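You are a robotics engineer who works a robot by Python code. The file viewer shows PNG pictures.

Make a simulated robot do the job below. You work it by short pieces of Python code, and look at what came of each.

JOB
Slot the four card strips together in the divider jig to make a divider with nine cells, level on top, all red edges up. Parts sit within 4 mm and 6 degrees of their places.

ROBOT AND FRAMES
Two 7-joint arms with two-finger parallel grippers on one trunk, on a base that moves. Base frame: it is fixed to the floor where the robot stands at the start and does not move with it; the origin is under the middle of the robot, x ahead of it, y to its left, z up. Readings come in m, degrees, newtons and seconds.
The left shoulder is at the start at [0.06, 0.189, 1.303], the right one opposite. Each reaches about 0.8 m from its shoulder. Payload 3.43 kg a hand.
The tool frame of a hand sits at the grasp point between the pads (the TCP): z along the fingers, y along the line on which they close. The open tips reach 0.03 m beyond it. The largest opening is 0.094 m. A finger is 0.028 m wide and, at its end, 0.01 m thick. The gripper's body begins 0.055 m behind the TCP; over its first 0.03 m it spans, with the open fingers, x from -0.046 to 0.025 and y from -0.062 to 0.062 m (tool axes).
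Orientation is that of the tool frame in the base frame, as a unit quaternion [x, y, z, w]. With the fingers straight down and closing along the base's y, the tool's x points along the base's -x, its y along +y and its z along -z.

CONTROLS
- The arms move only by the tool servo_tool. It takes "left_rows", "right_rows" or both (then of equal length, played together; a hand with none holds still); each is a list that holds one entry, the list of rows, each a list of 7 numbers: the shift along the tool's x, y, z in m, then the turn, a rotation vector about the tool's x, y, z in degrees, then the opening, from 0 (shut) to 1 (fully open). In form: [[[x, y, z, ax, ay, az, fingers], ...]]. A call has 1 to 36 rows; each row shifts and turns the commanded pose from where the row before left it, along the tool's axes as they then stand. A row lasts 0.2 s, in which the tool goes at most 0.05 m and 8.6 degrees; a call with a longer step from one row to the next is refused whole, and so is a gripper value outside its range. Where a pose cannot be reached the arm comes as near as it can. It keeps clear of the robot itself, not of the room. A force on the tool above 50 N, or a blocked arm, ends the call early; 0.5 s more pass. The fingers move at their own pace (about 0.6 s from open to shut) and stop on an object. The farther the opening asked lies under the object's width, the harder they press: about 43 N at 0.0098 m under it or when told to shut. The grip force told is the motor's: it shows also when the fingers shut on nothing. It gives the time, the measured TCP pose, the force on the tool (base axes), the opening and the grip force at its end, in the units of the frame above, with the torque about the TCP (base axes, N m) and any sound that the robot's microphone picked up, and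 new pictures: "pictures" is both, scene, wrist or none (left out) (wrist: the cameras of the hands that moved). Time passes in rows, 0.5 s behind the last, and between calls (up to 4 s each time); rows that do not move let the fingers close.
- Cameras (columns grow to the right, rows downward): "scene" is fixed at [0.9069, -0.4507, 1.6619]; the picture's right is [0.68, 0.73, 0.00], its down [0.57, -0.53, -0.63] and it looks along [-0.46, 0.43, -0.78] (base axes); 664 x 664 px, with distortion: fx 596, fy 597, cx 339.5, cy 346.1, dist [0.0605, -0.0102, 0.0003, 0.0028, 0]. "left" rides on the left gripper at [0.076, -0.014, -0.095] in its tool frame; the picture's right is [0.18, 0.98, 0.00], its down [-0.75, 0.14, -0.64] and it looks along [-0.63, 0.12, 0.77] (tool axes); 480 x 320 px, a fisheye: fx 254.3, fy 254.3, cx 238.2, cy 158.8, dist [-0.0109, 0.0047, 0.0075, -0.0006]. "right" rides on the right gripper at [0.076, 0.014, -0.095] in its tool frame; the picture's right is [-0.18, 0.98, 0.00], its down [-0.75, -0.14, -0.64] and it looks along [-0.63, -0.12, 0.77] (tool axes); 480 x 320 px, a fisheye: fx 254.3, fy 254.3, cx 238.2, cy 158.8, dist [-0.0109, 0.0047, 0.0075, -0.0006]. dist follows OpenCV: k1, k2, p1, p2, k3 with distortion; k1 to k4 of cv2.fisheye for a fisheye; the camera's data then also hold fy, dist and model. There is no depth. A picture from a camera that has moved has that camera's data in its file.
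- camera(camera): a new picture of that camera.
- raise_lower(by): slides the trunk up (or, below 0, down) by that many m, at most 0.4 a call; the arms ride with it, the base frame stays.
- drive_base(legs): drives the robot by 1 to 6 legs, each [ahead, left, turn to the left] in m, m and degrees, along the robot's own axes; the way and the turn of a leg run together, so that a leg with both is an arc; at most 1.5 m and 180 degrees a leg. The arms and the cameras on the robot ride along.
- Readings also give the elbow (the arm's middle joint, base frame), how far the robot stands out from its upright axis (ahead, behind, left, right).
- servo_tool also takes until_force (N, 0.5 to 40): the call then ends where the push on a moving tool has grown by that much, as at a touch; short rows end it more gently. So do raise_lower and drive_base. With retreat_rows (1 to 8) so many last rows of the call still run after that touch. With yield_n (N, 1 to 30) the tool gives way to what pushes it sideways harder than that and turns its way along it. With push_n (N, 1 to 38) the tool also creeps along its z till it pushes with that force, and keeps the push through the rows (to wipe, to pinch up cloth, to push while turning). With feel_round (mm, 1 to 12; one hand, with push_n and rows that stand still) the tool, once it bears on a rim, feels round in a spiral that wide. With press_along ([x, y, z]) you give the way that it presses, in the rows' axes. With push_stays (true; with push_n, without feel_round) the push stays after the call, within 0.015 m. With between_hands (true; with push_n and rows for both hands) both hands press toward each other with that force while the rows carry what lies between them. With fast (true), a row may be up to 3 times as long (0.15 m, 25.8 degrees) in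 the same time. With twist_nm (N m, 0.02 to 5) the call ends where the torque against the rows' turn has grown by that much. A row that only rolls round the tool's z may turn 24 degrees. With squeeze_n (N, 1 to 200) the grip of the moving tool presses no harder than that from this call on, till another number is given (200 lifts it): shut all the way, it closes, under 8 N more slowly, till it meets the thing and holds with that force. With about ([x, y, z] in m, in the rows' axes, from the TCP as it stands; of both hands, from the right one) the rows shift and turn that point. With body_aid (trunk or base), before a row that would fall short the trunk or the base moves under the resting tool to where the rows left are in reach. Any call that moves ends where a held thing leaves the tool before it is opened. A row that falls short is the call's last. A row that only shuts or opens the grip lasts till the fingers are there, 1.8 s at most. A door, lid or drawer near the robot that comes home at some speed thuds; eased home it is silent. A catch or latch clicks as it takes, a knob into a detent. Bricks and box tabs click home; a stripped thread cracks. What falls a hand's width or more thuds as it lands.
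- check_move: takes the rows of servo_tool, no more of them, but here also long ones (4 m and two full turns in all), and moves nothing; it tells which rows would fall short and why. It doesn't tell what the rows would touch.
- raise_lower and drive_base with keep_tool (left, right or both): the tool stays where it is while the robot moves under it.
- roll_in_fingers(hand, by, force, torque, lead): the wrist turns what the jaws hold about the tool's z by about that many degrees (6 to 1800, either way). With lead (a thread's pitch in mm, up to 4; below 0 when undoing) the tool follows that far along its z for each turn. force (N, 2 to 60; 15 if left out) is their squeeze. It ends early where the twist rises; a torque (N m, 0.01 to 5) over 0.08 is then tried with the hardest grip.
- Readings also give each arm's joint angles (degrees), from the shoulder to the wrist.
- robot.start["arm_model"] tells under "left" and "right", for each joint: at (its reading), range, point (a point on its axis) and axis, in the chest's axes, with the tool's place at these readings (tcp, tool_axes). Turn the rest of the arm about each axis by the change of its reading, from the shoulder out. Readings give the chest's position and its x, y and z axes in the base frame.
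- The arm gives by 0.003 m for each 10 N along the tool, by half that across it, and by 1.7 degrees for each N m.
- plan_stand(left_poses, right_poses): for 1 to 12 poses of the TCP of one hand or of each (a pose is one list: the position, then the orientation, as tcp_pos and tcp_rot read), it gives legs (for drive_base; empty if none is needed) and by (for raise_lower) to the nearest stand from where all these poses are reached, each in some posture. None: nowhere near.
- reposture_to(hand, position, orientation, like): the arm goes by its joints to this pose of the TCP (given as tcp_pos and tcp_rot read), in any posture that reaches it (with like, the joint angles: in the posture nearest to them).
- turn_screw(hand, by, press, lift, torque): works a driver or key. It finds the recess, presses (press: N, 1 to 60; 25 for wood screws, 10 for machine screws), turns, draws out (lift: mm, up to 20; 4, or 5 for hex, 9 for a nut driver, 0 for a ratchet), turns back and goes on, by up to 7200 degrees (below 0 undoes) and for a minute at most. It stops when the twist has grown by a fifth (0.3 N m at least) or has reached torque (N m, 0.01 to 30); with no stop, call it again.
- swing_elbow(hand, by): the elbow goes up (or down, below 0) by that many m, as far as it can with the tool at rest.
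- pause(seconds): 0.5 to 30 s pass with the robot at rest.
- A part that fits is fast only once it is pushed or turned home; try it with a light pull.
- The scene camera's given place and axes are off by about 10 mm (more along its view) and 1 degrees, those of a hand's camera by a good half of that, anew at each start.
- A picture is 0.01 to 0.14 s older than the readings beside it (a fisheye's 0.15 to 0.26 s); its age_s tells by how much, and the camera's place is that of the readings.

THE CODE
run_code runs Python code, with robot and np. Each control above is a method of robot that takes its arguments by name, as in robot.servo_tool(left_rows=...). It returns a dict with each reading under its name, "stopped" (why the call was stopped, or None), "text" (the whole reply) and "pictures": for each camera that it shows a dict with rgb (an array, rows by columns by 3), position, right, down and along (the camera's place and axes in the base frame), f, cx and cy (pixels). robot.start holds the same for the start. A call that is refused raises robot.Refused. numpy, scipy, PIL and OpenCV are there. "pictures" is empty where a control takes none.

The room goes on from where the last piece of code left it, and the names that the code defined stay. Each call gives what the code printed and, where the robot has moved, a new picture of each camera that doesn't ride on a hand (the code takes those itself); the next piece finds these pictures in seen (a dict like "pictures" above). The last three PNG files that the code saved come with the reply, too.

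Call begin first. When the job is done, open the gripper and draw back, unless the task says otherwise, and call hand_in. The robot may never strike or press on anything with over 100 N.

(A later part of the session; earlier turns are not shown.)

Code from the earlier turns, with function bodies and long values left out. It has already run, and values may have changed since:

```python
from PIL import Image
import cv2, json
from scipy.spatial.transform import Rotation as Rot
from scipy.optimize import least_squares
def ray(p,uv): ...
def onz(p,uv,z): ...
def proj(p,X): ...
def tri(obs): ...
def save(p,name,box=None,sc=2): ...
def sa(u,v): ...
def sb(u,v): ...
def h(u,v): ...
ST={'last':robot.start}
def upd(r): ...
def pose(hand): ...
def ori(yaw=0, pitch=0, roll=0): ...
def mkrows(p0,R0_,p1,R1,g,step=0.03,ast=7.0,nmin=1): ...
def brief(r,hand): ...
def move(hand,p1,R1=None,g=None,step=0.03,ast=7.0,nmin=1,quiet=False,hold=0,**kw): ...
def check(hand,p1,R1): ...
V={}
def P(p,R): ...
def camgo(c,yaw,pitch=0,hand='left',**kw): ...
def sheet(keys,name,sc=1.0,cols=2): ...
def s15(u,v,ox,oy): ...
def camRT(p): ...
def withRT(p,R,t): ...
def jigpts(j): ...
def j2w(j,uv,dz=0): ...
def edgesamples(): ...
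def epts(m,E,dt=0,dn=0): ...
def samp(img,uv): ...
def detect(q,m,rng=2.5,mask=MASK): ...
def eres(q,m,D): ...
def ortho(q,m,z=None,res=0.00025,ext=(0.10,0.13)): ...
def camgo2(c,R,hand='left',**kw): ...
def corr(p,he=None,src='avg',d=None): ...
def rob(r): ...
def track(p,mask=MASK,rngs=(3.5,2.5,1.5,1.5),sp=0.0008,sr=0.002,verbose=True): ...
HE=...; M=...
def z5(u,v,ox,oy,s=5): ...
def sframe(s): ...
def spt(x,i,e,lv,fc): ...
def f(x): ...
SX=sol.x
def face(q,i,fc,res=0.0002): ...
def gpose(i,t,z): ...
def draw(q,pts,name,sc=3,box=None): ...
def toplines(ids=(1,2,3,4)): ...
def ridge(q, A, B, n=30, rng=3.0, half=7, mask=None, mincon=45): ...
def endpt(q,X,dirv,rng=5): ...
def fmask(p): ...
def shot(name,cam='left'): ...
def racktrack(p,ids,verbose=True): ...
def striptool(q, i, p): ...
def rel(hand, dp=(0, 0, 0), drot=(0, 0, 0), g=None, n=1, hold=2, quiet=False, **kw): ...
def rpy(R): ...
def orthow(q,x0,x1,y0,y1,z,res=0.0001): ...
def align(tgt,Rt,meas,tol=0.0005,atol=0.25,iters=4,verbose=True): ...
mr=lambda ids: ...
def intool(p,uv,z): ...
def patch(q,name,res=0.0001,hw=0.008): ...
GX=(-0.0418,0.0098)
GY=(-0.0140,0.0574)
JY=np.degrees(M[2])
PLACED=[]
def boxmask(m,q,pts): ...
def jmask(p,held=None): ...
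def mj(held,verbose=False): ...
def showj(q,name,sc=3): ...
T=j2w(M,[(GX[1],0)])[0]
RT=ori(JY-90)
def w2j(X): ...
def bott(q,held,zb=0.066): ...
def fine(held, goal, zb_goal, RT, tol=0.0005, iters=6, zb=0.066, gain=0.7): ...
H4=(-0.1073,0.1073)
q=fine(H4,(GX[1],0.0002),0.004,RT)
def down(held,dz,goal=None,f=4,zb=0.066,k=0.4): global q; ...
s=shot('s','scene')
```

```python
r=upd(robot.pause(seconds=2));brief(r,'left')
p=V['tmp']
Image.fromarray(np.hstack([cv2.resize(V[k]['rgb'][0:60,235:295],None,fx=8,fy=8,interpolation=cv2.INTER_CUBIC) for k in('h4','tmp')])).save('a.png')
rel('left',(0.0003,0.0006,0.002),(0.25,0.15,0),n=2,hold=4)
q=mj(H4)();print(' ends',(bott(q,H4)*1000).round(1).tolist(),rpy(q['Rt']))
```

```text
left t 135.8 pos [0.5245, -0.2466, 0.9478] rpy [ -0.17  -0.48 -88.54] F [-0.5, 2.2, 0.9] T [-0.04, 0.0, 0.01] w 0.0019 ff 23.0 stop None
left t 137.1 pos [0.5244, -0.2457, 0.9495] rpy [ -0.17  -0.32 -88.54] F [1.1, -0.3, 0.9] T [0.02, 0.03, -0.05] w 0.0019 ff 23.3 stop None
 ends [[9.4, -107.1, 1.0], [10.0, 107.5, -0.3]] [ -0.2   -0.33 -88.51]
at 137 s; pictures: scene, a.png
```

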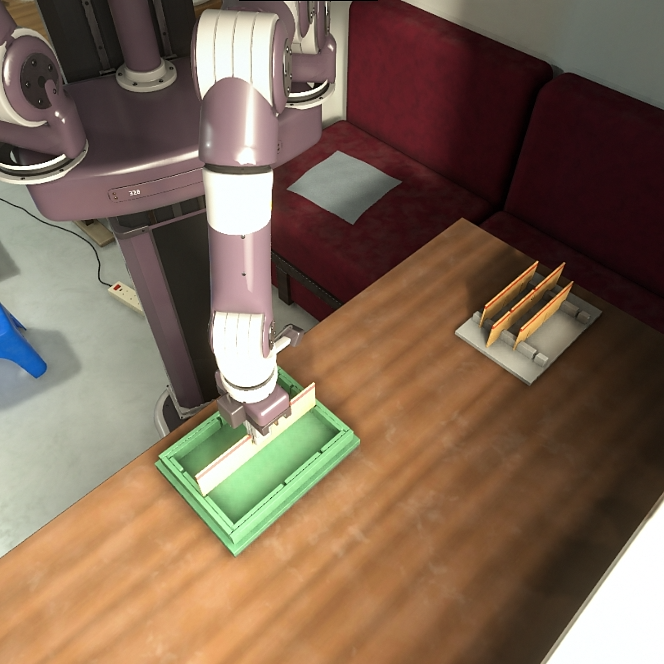

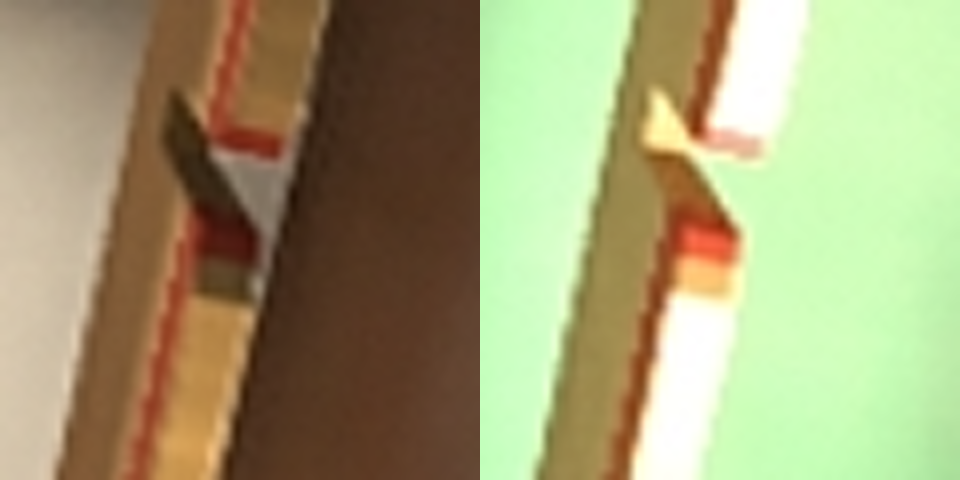

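```python
for dz in (0.004,0.006,0.006):
    if down(H4,dz,(GX[1],0.0003),f=5)['stopped']: break
r=upd(robot.pause(seconds=1.5));brief(r,'left')
s=shot('s','scene');save(s,'b.png',(140,350,380,570),4)
```

```text
left t 138.3 pos [0.5253, -0.2461, 0.946] rpy [ -0.25  -0.56 -88.38] F [-1.1, -0.2, 0.4] T [0.01, 0.04, 0.02] w 0.0019 ff 22.8 stop None
 ends [[10.0, -106.9, -2.4], [10.4, 107.7, -3.9]] [ -0.29  -0.41 -88.44]
left t 139.9 pos [0.5263, -0.2458, 0.9399] rpy [ -0.17  -0.32 -88.38] F [-0.3, 0.3, -0.1] T [0.0, 0.0, 0.03] w 0.0019 ff 23.0 stop None
 ends [[9.7, -107.0, -8.8], [10.2, 107.6, -10.1]] [ -0.17  -0.35 -88.47]
left t 141.5 pos [0.5243, -0.2473, 0.933] rpy [ -0.09  -0.4  -88.38] F [0.3, -0.3, 0.1] T [-0.02, -0.06, 0.06] w 0.0019 ff 22.4 stop None
 ends [[9.2, -107.8, -14.1], [9.7, 106.8, -15.3]] [ -0.13  -0.32 -88.46]
left t 143.0 pos [0.5243, -0.2473, 0.933] rpy [ -0.09  -0.4  -88.38] F [0.1, 0.6, -0.9] T [-0.03, 0.02, -0.03] w 0.0019 ff 23.4 stop None
at 143 s; pictures: scene, b.png
```

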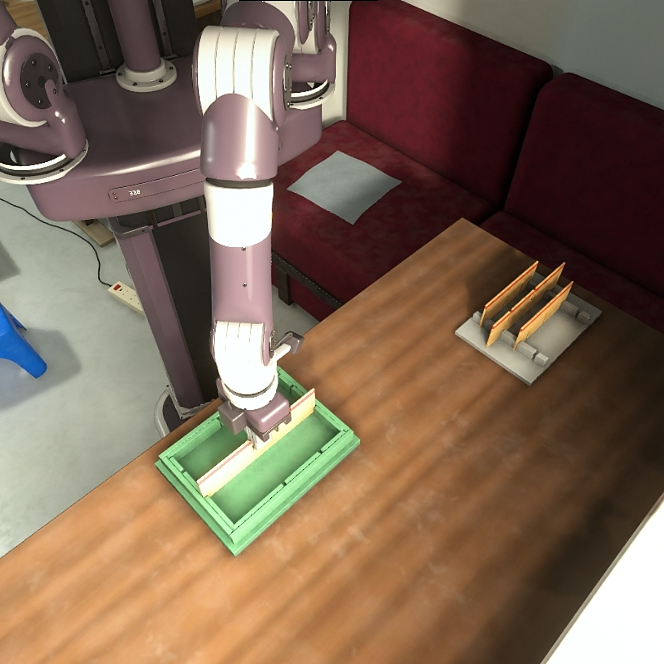

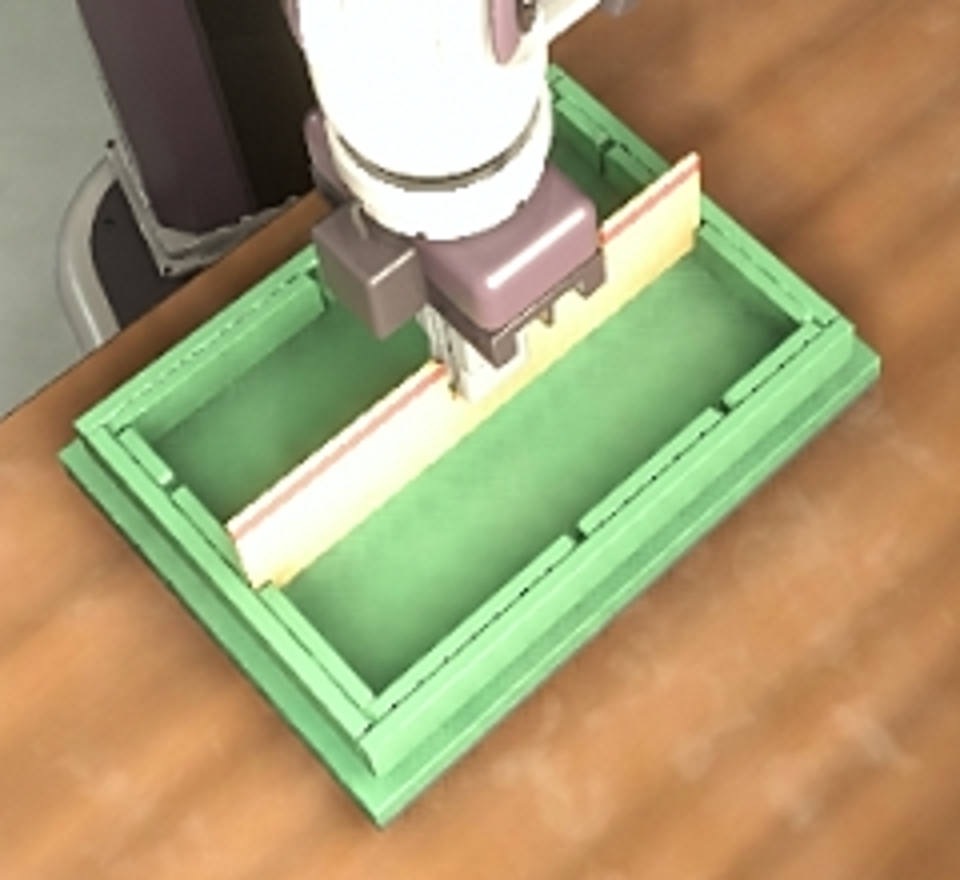

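```python
for dz in (0.006,0.004,0.004):
    if down(H4,dz,(GX[1],0.0003),f=5,k=0.6)['stopped']: break
r=upd(robot.pause(seconds=1.5));brief(r,'left')
```

```text
left t 144.6 pos [0.5259, -0.2443, 0.9282] rpy [ -0.25  -0.24 -88.38] F [0.7, 0.3, 0.3] T [-0.01, 0.0, 0.02] w 0.0019 ff 23.0 stop None
 ends [[9.7, -106.8, -20.4], [10.1, 107.7, -21.3]] [ -0.25  -0.24 -88.43]
left t 145.8 pos [0.5256, -0.2464, 0.9247] rpy [ -0.33  -0.32 -88.38] F [-1.2, 0.4, 3.2] T [-0.02, 0.08, -0.01] w 0.0019 ff 22.7 stop None
 ends [[9.8, -108.0, -23.1], [10.2, 106.6, -24.2]] [ -0.34  -0.29 -88.42]
left t 146.9 pos [0.5256, -0.2462, 0.9247] rpy [ -0.41  -0.4  -88.46] F [-1.7, -1.3, -0.8] T [-0.04, 0.09, -0.01] w 0.0019 ff 22.5 stop stopped in row 3 (left hand): the force on the tool changed by as much as was asked; the commanded pose now lies on the row's line, as far along as the tool got
 ends [[9.8, -107.7, -23.1], [10.1, 106.9, -24.2]] [ -0.43  -0.29 -88.42]
left t 148.4 pos [0.5256, -0.2462, 0.9247] rpy [ -0.41  -0.4  -88.46] F [-2.8, 0.4, -0.7] T [-0.05, 0.07, 0.04] w 0.0019 ff 22.8 stop None
at 148 s; pictures: scene
```

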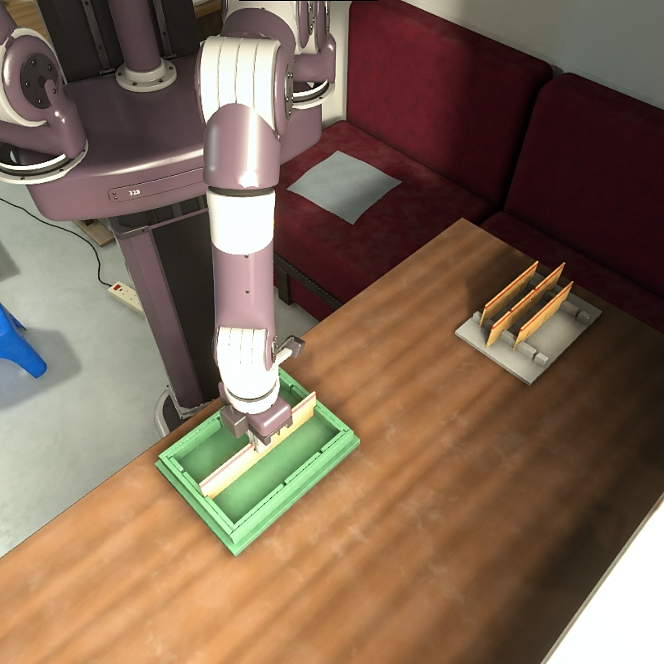

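```python
rel('left',g=0.2,hold=4)
rel('left',(0,0,0.05),n=6,hold=1)
PLACED.append(('L',GX[1]))
move('left',[0.47,-0.235,1.02],ori(0),g=1.0,hold=3)
p=shot('c1');q,d,D=track(p,jmask(p))
def jface(q,ax,c,side,res=0.0002,hl=0.12):
    ts=np.arange(-hl,hl,res);zs=np.arange(0.045,-0.03,-res);Z,Tt=np.meshgrid(zs,ts,indexing='ij')
    n=np.full(Tt.size,c+side*0.0015)
    X=j2w(M,np.stack([n,Tt.ravel()],1) if ax=='L' else np.stack([Tt.ravel(),n],1));X[:,2]+=Z.ravel()
    uv=proj(q,X).reshape(*Z.shape,2).astype(np.float32);im=cv2.remap(q['rgb'],uv[...,0],uv[...,1],cv2.INTER_CUBIC)
    for z in (0.035,0,-0.025):
        y=int((0.045-z)/res)
        for x in range(0,im.shape[1],40): cv2.line(im,(x,y),(x+8,y),(0,0,255),1)
    for g in (GY if ax=='L' else GX):
        x=int((g+hl)/res);cv2.line(im,(x,0),(x,30),(255,0,255),1);cv2.line(im,(x,250),(x,290),(255,0,255),1)
    return im
Image.fromarray(jface(q,'L',GX[1],-1)).save('a.png');save(p,'b.png')
```

```text
left t 149.8 pos [0.5263, -0.2451, 0.9248] rpy [ -0.33  -0.32 -88.46] F [0.3, -0.6, -0.3] T [0.0, -0.01, 0.03] w 0.0188 ff 0.1 stop None
left t 151.4 pos [0.527, -0.2456, 0.9746] rpy [ -0.33  -0.32 -88.46] F [-1.2, -0.3, -0.3] T [0.02, 0.0, 0.05] w 0.0188 ff 0.1 stop None
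left t 154.8 pos [0.4691, -0.2338, 1.0208] rpy [-0.11 -0.23  0.  ] F [-0.3, 0.7, 0.2] T [-0.02, 0.02, 0.0] w 0.0941 ff 0.0 stop None
track n 378 mad 0.12 [-1.4 -0.4 -0.1] [-0.03 -0.03 -0.02]
at 155 s; pictures: scene, a.png, b.png
```

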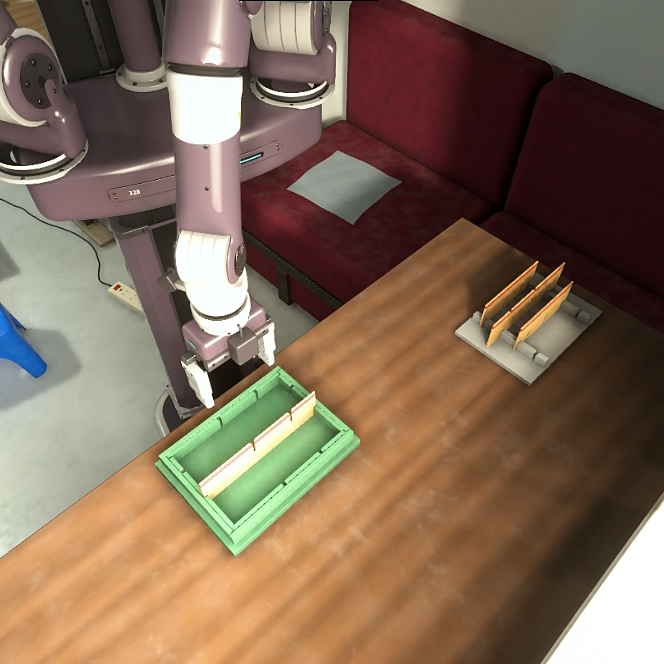

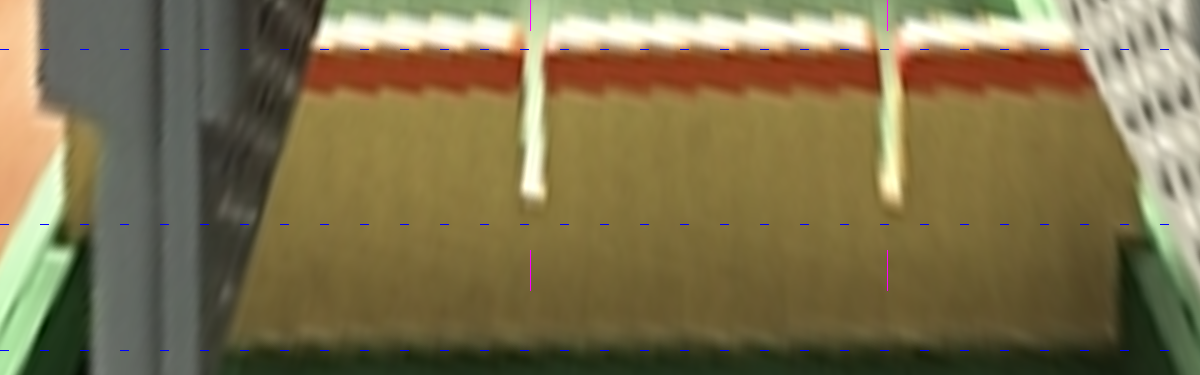

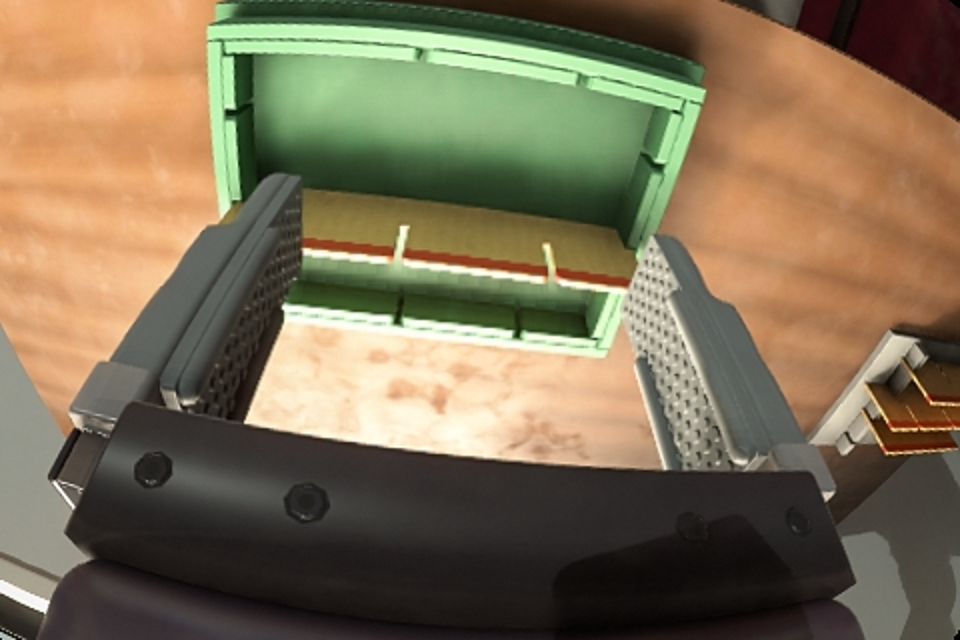

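```python
p2,y2=gpose(2,0.0,0.96)
move('left',[0.55,0.05,1.03],ori(45),g=0.2,quiet=True)
move('left',[p2[0],p2[1],1.0],ori(y2+90),hold=2)
q=align(np.r_[p2[:2],0.955],ori(y2+90),mr((1,2,3)),tol=0.001,atol=0.4,iters=3)
c,e=striptool(q,2,V['tmp']);striptool(q,1,V['tmp']);striptool(q,3,V['tmp'])
draw(q,toplines((1,2,3)),'a.png',2)
```

```text
left t 160.6 pos [0.619, 0.2881, 1.0009] rpy [ 0.    0.   91.62] F [0.2, 0.6, 0.2] T [0.03, 0.0, -0.02] w 0.0189 ff 0.0 stop None
 err mm [  0.05  -1.82 -44.98] deg [0.02 0.01 0.01]
 err mm [ 1.25  3.05 -0.87] deg [ 0.07 -0.05  0.01]
 err mm [ 0.02 -0.09 -0.  ] deg [ 0.02 -0.06  0.03]
strip 2 n 32 y0 0.09 mm, heading -0.22 deg ends x [ 107.4 -107.2] depth [46.9 46.8] width px 5.1
strip 1 n 25 y0 35.88 mm, heading 0.19 deg ends x [ 79.3 -76.8] depth [46.9 46.9] width px 5.9
strip 3 n 19 y0 -36.32 mm, heading 0.02 deg ends x [ 79.1 -77.1] depth [46.8 46.8] width px 5.7
at 164 s; pictures: scene, a.png
```

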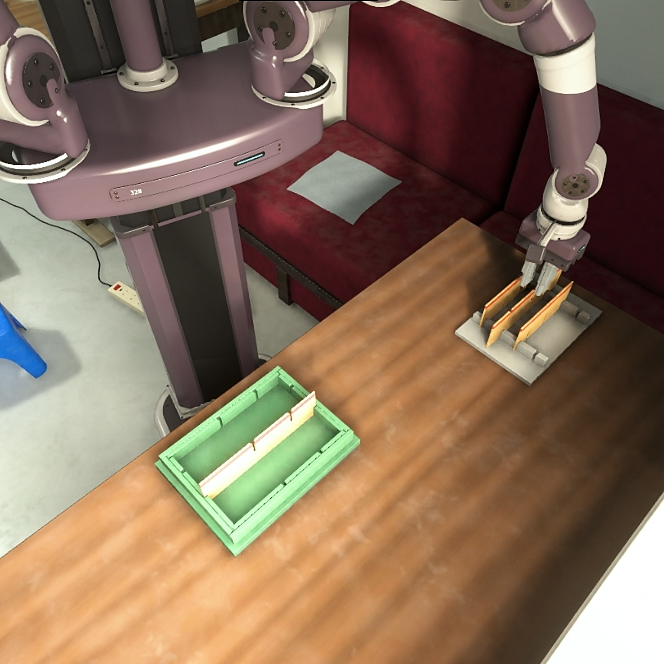

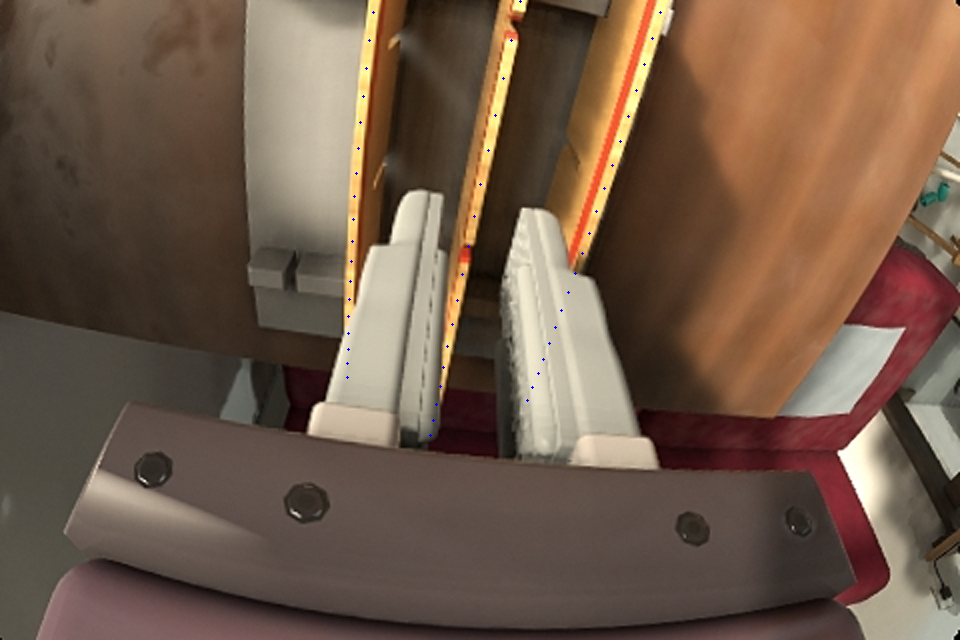

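```python
rel('left',np.r_[p2[:2],0.915]-q['tt'],n=7,hold=4,until_force=5)
q=align(np.r_[p2[:2],0.915],ori(y2+90),mr((1,2,3)),tol=0.0008,atol=0.4,iters=2)
c,e=striptool(q,2,V['tmp'])
assert abs(c[0])<0.0012
rel('left',g=0.1,hold=2,quiet=True)
rel('left',g=0.0,hold=7,squeeze_n=30)
p=shot('g2');q=racktrack(p,(1,3));print(q['tt'],rpy(q['Rt']));E2=q['Rt'].inv().apply(np.array([spt(SX,2,-1,0,0),spt(SX,2,1,0,0)])-q['tt']);print(E2*1000)
rel('left',(0,0,0.025),n=8,hold=1,until_force=8)
if not ST['last']['stopped']:
    rel('left',(0,0,0.08),n=5,hold=3)
p=shot('h2')
Image.fromarray(np.hstack([cv2.resize(V[k]['rgb'][0:60,235:295],None,fx=8,fy=8,interpolation=cv2.INTER_CUBIC) for k in('h4','h2')])).save('a.png')
```

```text
left t 166.4 pos [0.6189, 0.2858, 0.9143] rpy [ 0.    0.   91.62] F [-0.3, 0.9, 0.4] T [0.0, 0.03, 0.0] w 0.0189 ff 0.0 stop None
 err mm [ 0.32 -0.92 -0.44] deg [ 0.06 -0.09 -0.04]
 err mm [ 0.05 -0.34 -0.54] deg [ 0.05 -0.02  0.  ]
strip 2 n 18 y0 0.01 mm, heading 0.12 deg ends x [ 107.6 -106.9] depth [7.5 7.3] width px 7.6
left t 170.9 pos [0.6193, 0.285, 0.9157] rpy [2.400e-01 8.000e-02 9.178e+01] F [1.2, -1.1, -0.2] T [-0.01, -0.05, 0.03] w 0.0022 ff 26.4 stop None
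racktrack 39 mad 0.16 [-1.8 -0.   0.5] [-0.02  0.01 -0.13]
[0.61846507 0.28535925 0.91609294] [2.400e-01 7.000e-02 9.156e+01]
[[ 107.55518191   -1.06539803    8.07716635]
 [-107.01248738   -1.1575966     7.80798532]]
left t 173.0 pos [0.6202, 0.2845, 0.9402] rpy [ 0.32 -0.   91.62] F [0.4, 0.1, 0.0] T [-0.01, 0.0, -0.01] w 0.0022 ff 26.3 stop None
left t 174.6 pos [0.6202, 0.285, 1.021] rpy [-0.   -0.16 91.62] F [-0.3, 0.2, 0.7] T [0.01, -0.03, -0.01] w 0.0022 ff 26.5 stop None
at 175 s; pictures: scene, a.png
```

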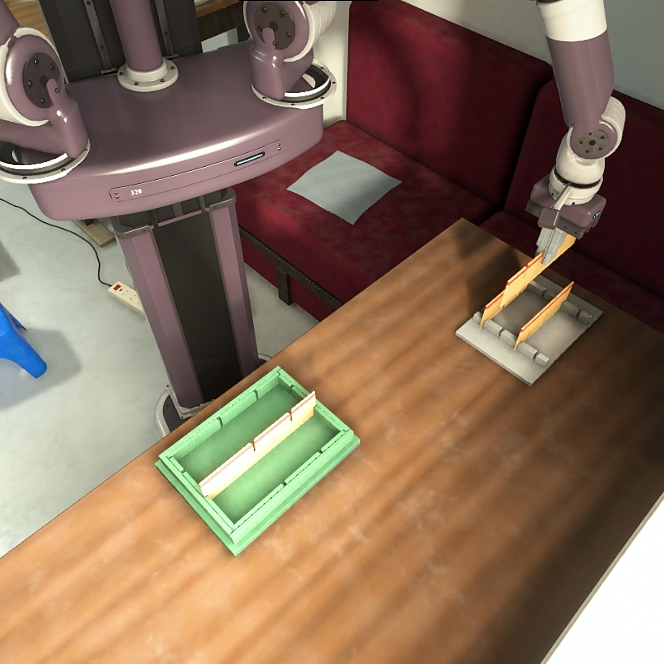

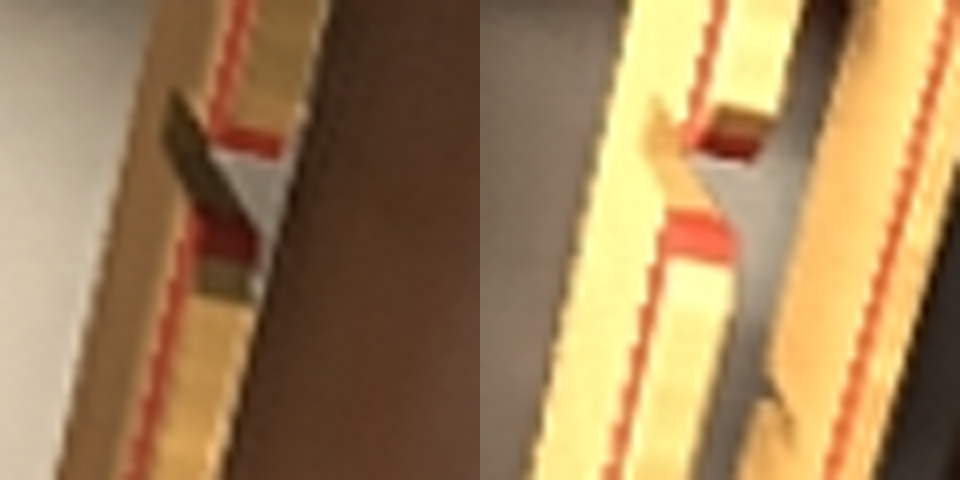

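```python
T=j2w(M,[(GX[0],0.0003)])[0]
move('left',[0.58,0.05,1.03],ori(0),step=0.025,ast=6,quiet=True)
move('left',[T[0],T[1],1.02],RT,step=0.025,ast=6,hold=2)
H2=(-0.1074,0.1072)
q=align([T[0],T[1],0.98],RT,mj(H2,True),tol=0.002,atol=0.5,iters=2)
q=fine(H2,(GX[0],0.0004),0.004,RT,tol=0.0006,iters=5,gain=0.5)
showj(q,'a.png',2)
s=shot('s','scene');save(s,'b.png',(140,350,380,570),4)
```

```text
left t 182.5 pos [0.4718, -0.2464, 1.015] rpy [  0.    0.  -88.7] F [-0.3, -0.1, -0.4] T [0.01, 0.01, -0.01] w 0.0022 ff 26.6 stop None
track n 247 mad 0.11 [-0.8  0.3  0.8] [ 0.15 -0.02 -0.05]
   pts x-walls 233 y-walls 14
 err mm [  2.98  -1.16 -36.9 ] deg [-0.17  0.04  0.37]
track n 240 mad 0.09 [-1.1 -0.4  0.5] [0.03 0.04 0.04]
   pts x-walls 228 y-walls 12
 err mm [-2.37 -1.21 -1.6 ] deg [ 0.07  0.27 -0.35]
track n 233 mad 0.09 [ 0.  -0.7  0.4] [-0.03  0.06 -0.03]
   pts x-walls 221 y-walls 12
 err mm [-0.39 -0.13  0.01] deg [-0.27 -0.16  0.2 ]
 ends [[-41.9, -106.8, 30.4], [-41.3, 107.8, 31.5]] err [ -0.19  -0.11 -26.98] rot [-0.3  -0.12  0.18]
 ends [[-42.7, -107.4, 4.2], [-42.0, 107.2, 3.4]] err [0.52 0.48 0.21] rot [ 0.23 -0.31  0.19]
at 188 s; pictures: scene, a.png, b.png
```

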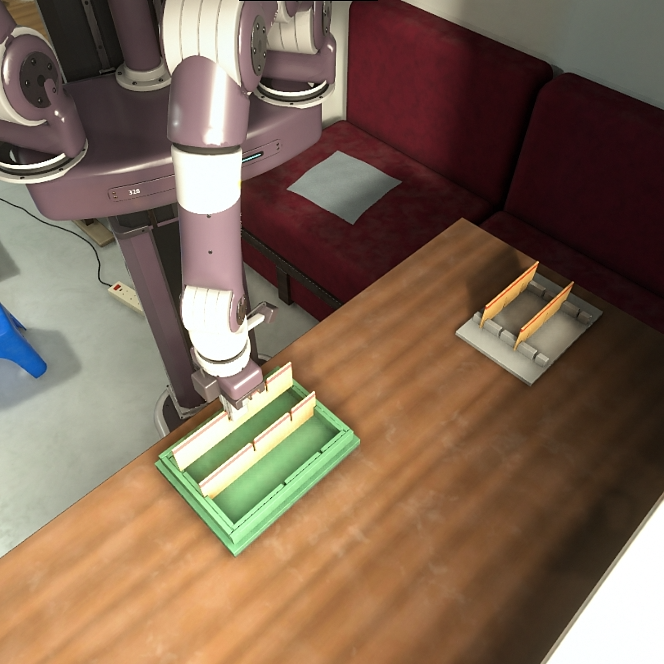

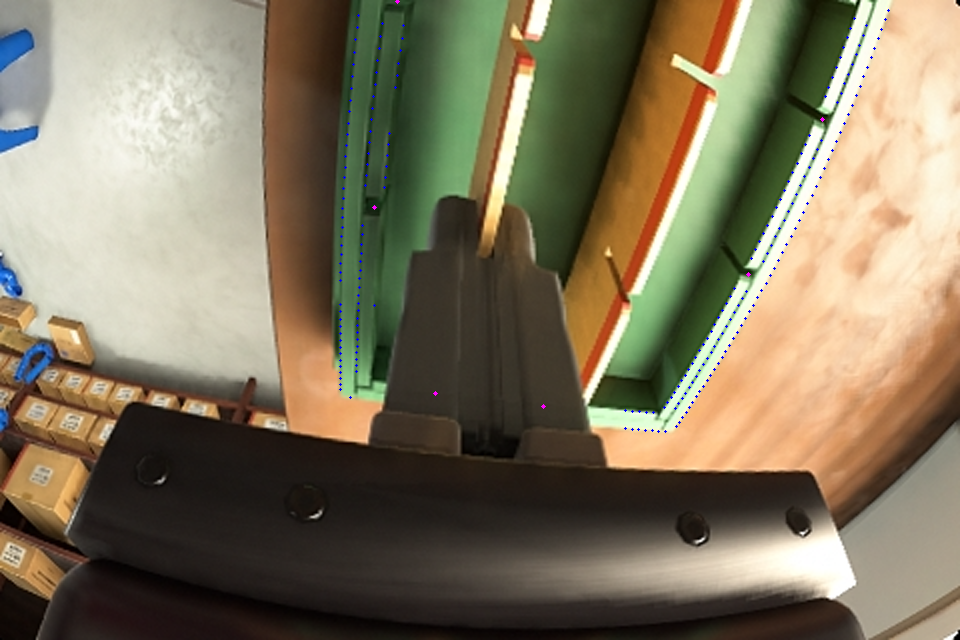

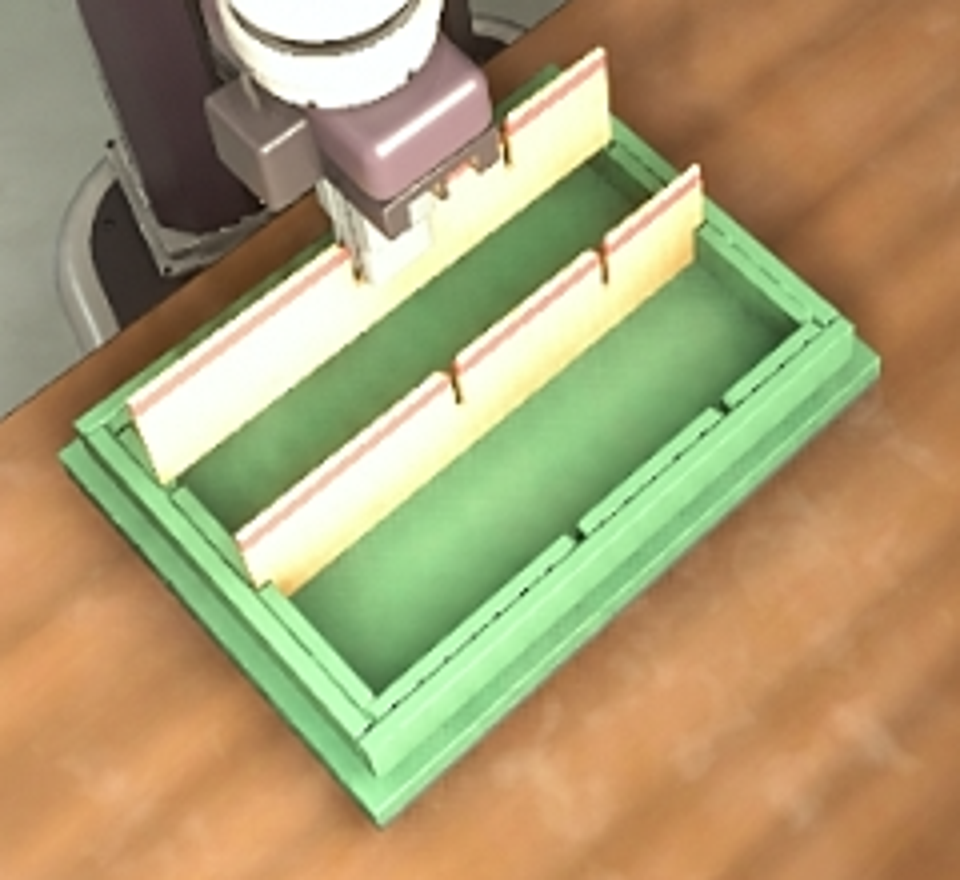

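```python
for dz in (0.002,0.003,0.004,0.006,0.006):
    if down(H2,dz,(GX[0],0.0005),f=5,k=0.5)['stopped']: break
r=upd(robot.pause(seconds=1.5));brief(r,'left')
s=shot('s','scene');save(s,'b.png',(140,350,380,570),4)
```

```text
left t 189.1 pos [0.4732, -0.2462, 0.9514] rpy [ -0.25  -0.24 -88.7 ] F [0.2, -0.6, -0.4] T [0.0, 0.03, 0.02] w 0.0022 ff 26.1 stop None
 ends [[-42.7, -106.4, 2.3], [-42.0, 108.2, 1.4]] [ -0.33  -0.23 -88.52]
left t 190.3 pos [0.4725, -0.2467, 0.9472] rpy [ -0.25  -0.24 -88.54] F [-0.6, -0.7, 0.1] T [-0.05, -0.04, 0.02] w 0.0022 ff 26.7 stop None
 ends [[-42.6, -106.2, -1.2], [-42.1, 108.4, -2.2]] [ -0.28  -0.27 -88.44]
left t 191.5 pos [0.4734, -0.2461, 0.9434] rpy [ -0.25  -0.24 -88.54] F [0.6, -0.5, -0.3] T [-0.05, -0.03, 0.04] w 0.0022 ff 26.4 stop None
 ends [[-42.3, -106.0, -4.9], [-41.5, 108.6, -6.1]] [ -0.32  -0.32 -88.54]
left t 193.1 pos [0.4727, -0.2452, 0.9383] rpy [ -0.25  -0.24 -88.54] F [-0.5, 0.3, 0.3] T [-0.03, 0.0, 0.04] w 0.0022 ff 26.3 stop None
 ends [[-42.2, -106.3, -10.5], [-41.6, 108.3, -11.5]] [ -0.39  -0.28 -88.49]
left t 194.7 pos [0.4729, -0.2471, 0.9324] rpy [ -0.25  -0.24 -88.54] F [-0.8, 0.2, -0.8] T [-0.04, -0.02, 0.03] w 0.0022 ff 26.9 stop None
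 ends [[-42.4, -107.0, -16.2], [-41.7, 107.6, -17.3]] [ -0.36  -0.28 -88.51]
left t 196.2 pos [0.4729, -0.2471, 0.9324] rpy [ -0.25  -0.24 -88.54] F [0.4, 0.3, 0.2] T [-0.01, -0.02, 0.02] w 0.0022 ff 26.5 stop None
at 196 s; pictures: scene, b.png
```

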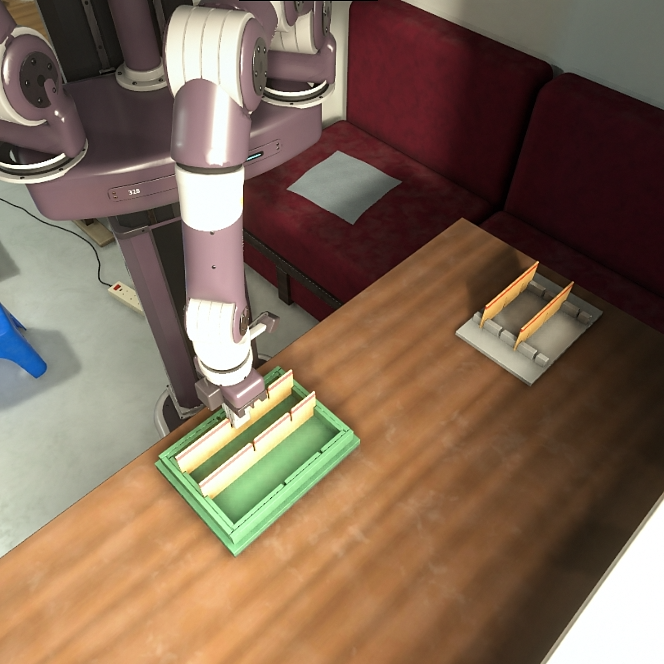

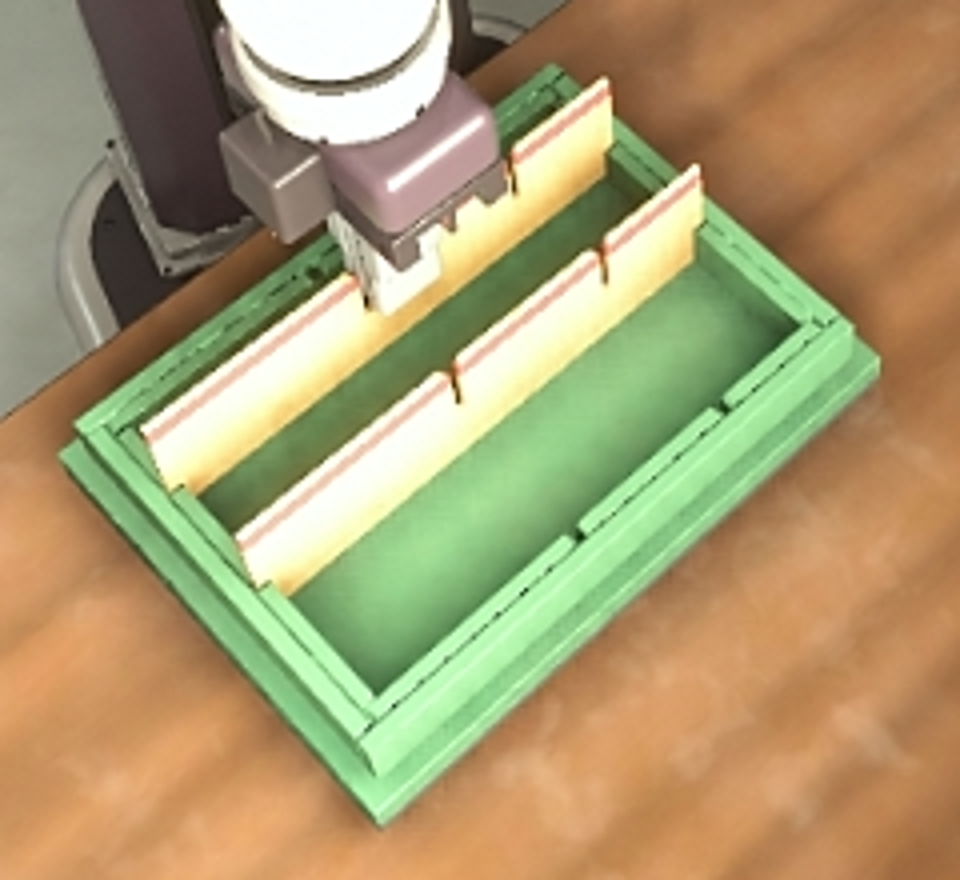

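```python
for dz in (0.004,0.003,0.002):
    r=down(H2,dz,(GX[0],0.0003),f=4,k=0.3)
    if r['stopped'] or bott(q,H2).mean(0)[2]<-0.0228: break
rel('left',g=0.2,hold=4)
rel('left',(0,0,0.05),n=6,hold=1)
PLACED.append(('L',GX[0]))
move('left',[0.48,-0.21,1.0],ori(0),g=1.0,hold=3)
p=shot('c2');qa,d,D=track(p,jmask(p))
Image.fromarray(np.vstack([jface(qa,'L',GX[0],-1),jface(qa,'L',GX[1],-1)])).save('a.png');save(p,'b.png')
move('left',[0.50,-0.19,1.0],ori(-90),hold=3)
p=shot('c3');qb,d,D=track(p,jmask(p))
Image.fromarray(ortho(qb,M,M[3]+0.0345)).save('c.png')
```

```text
left t 197.4 pos [0.4736, -0.248, 0.9283] rpy [ -0.25  -0.24 -88.54] F [-0.6, -0.7, -0.3] T [0.03, 0.03, 0.02] w 0.0022 ff 26.7 stop None
 ends [[-42.3, -107.7, -20.2], [-41.5, 106.9, -21.4]] [ -0.36  -0.32 -88.53]
left t 198.6 pos [0.4731, -0.2459, 0.9262] rpy [-4.100e-01 -8.000e-02 -8.854e+01] F [-1.3, -0.5, 2.4] T [0.11, 0.06, 0.08] w 0.0022 ff 26.7 stop None
 ends [[-42.1, -107.0, -22.7], [-41.7, 107.6, -22.7]] [ -0.44  -0.   -88.44]
left t 199.6 pos [0.4729, -0.2461, 0.9264] rpy [-2.400e-01 -8.000e-02 -8.854e+01] F [0.3, -0.2, 0.2] T [0.08, 0.01, -0.03] w 0.0022 ff 26.9 stop stopped in row 2 (left hand): the force on the tool changed by as much as was asked; the commanded pose now lies on the row's line, as far along as the tool got
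 ends [[-42.1, -107.2, -22.6], [-41.7, 107.4, -22.8]] [-3.300e-01 -6.000e-02 -8.844e+01]
left t 200.9 pos [0.4735, -0.2478, 0.9257] rpy [ -0.33  -0.16 -88.54] F [0.0, -0.2, 0.6] T [-0.02, 0.01, 0.0] w 0.019 ff 0.1 stop None
left t 202.5 pos [0.4739, -0.2477, 0.9748] rpy [-2.400e-01 -8.000e-02 -8.854e+01] F [-0.3, 0.5, 0.0] T [0.0, 0.0, 0.02] w 0.019 ff 0.1 stop None
left t 205.8 pos [0.4804, -0.2096, 1.0006] rpy [ 0.   -0.46  0.  ] F [0.6, -0.2, -0.1] T [-0.05, 0.02, 0.01] w 0.0941 ff 0.1 stop None
track n 314 mad 0.13 [-0.6  0.6 -0.3] [0.03 0.09 0.11]
left t 209.3 pos [0.5001, -0.1893, 0.9989] rpy [ -0.16   0.16 -89.84] F [0.1, -0.2, 0.6] T [0.02, 0.0, 0.0] w 0.0941 ff 0.0 stop None
track n 369 mad 0.13 [-1.3 -0.1 -0.4] [-0.02  0.07 -0.09]
at 209 s; pictures: scene, a.png, b.png, c.png
```

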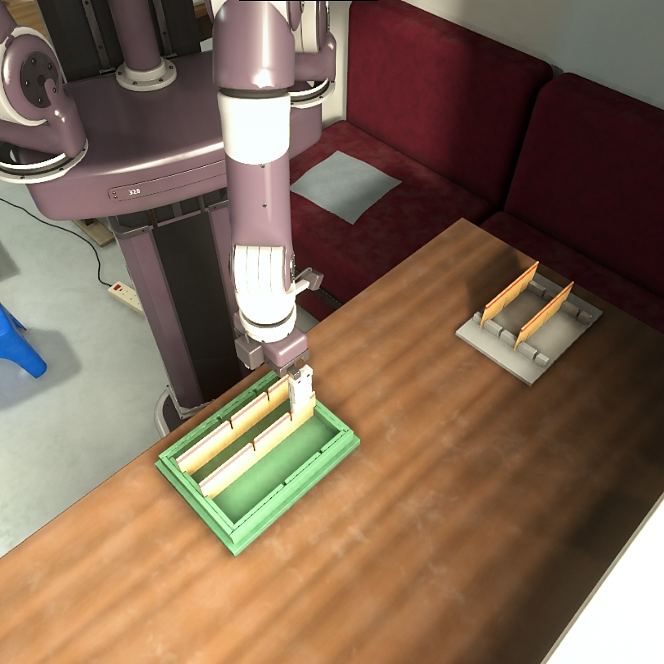

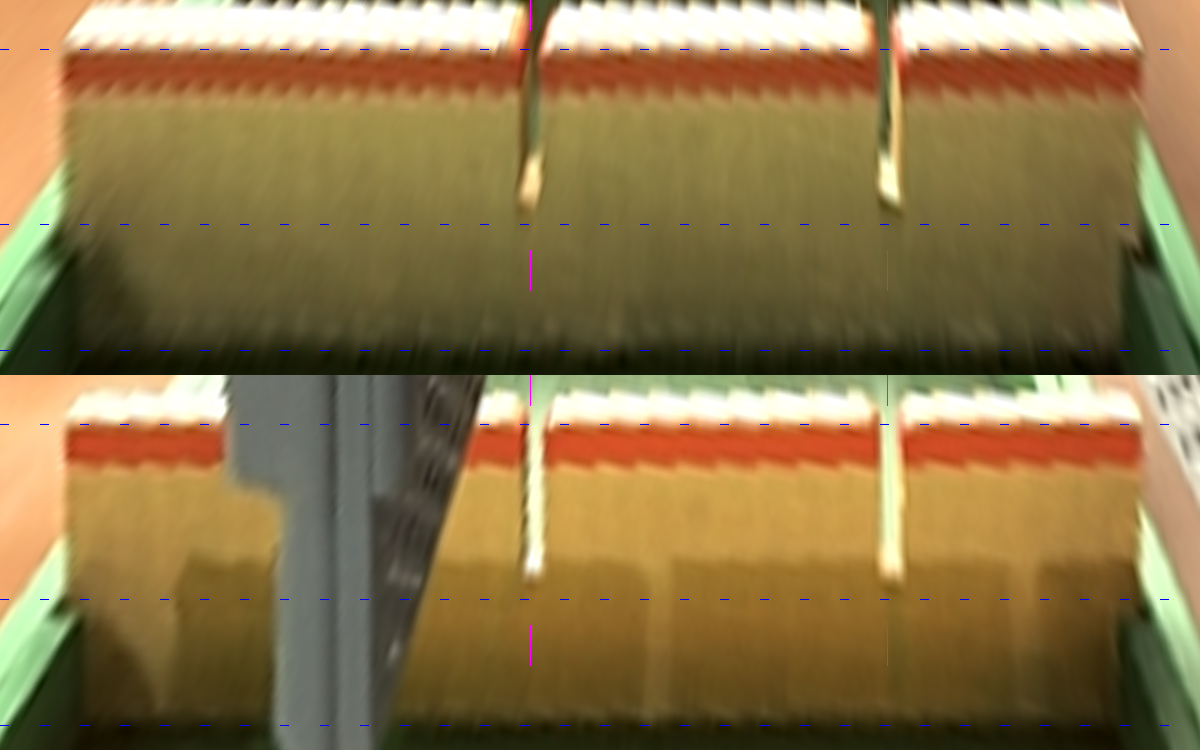

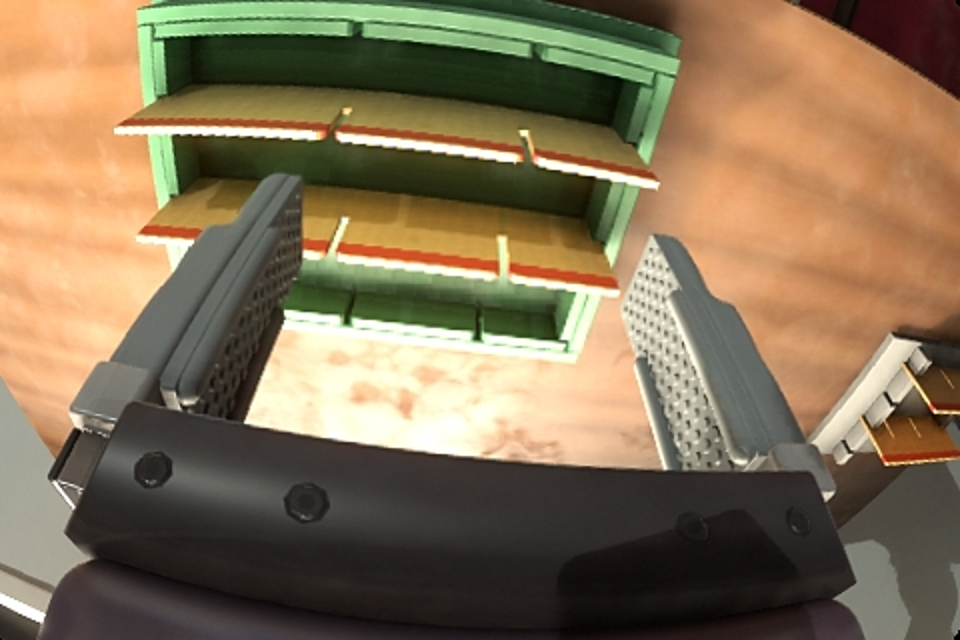

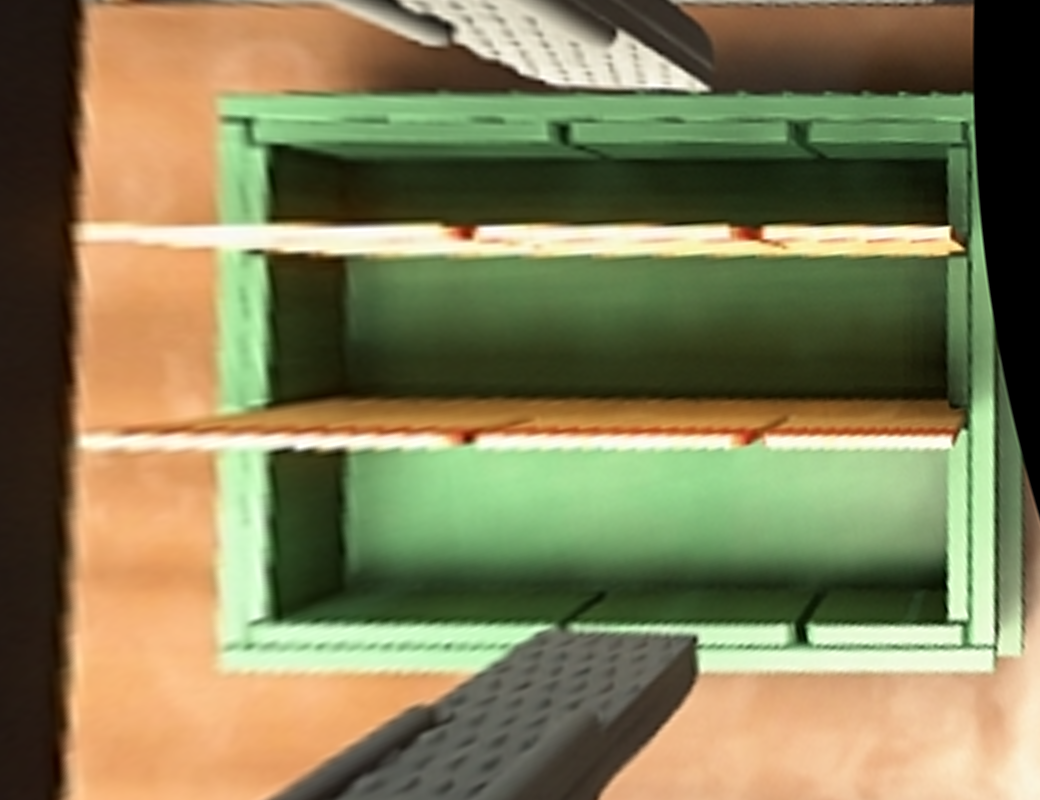

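```python
move('left',[0.55,0.05,1.03],ori(0),g=1.0,quiet=True)
camgo([0.52,0.285,1.08],0); shot('m0')
camgo([0.62,0.15,1.08],90); shot('m90')
camgo([0.64,0.18,1.06],90); shot('m90b')
def refit(ids,keys):
    global SX
    ds={k:np.zeros(6) for k in keys}
    for it in range(3):
        D=[]
        for k in keys:
            p=V[k];q=corr(p,HE,'avg',ds[k]);mk=fmask(p)
            for i in ids:
                A,B=spt(SX,i,-1,0,0),spt(SX,i,1,0,0)
                for t,uv,nn,w in ridge(q,A,B,24,4 if it==0 else 2,mask=mk): D.append((k,i,2*t-1,uv,nn))
                if it:
                  for e,X,dv in((-1,A,A-B),(1,B,B-A)):
                    u=proj(q,X)[0]
                    if 0<u[0]<479 and 0<u[1]<319 and not mk[int(u[1]),int(u[0])] and ((X-q['position'])@dv>0 or abs((X-q['position'])[1])<0.012):
                        r=endpt(q,X,dv/np.linalg.norm(dv))
                        if r: D+=[(k,i,e,r[0],r[1])]*2
        S0_=SX.copy()
        def f(x):
            s=S0_.copy()
            for n,i in enumerate(ids): s[4*(i-1):4*(i-1)+3]+=x[3*n:3*n+3]
            d=x[3*len(ids):].reshape(-1,6);qq={k:corr(V[k],HE,'avg',d[n]) for n,k in enumerate(keys)}
            r=np.array([(proj(qq[k],spt(s,i,e,0,0))[0]-uv)@nn for k,i,e,uv,nn in D])
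            f.s=s;f.r=r
            return np.r_[rob(r/0.4),(d[:,:3]/0.0006).ravel(),(d[:,3:]/0.0012).ravel(),x[:3*len(ids)]/0.02]
        x=least_squares(f,np.r_[np.zeros(3*len(ids)),np.concatenate([ds[k] for k in keys])],x_scale=0.001).x;f(x)
        SX=f.s;ds={k:x[3*len(ids):].reshape(-1,6)[n] for n,k in enumerate(keys)}
    print('mad',np.median(np.abs(f.r)).round(2),len(D))
    for i in ids: print(i,SX[4*i-4:4*i-2].round(4),np.degrees(SX[4*i-2]).round(2))
    return {k:corr(V[k],HE,'avg',ds[k]) for k in keys}
Q2=refit((1,3),['m0','m90','m90b'])
Image.fromarray(np.clip(np.vstack([face(Q2['m0'],1,-1),face(Q2['m0'],3,-1)])*1.5,0,255).astype(np.uint8)).save('a.png')
draw(Q2['m90b'],toplines((1,3)),'b.png',2)
```

```text
left t 214.8 pos [0.596, 0.3009, 0.9906] rpy [0.   0.34 0.23] F [0.6, 0.4, 0.6] T [-0.01, -0.01, 0.0] w 0.0941 ff 0.0 stop None
left t 218.1 pos [0.6072, 0.2256, 0.9825] rpy [-0.16 -0.16 90.  ] F [0.1, 0.2, -0.6] T [0.02, 0.01, 0.04] w 0.0941 ff 0.0 stop None
left t 219.8 pos [0.6267, 0.2556, 0.9654] rpy [-0.16  0.   90.  ] F [0.2, -0.7, 0.7] T [-0.01, 0.0, 0.0] w 0.0941 ff 0.1 stop None
mad 0.06 139
1 [0.5849 0.2827] 1.66
3 [0.6571 0.2857] 1.63
at 220 s; pictures: scene, a.png, b.png
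```

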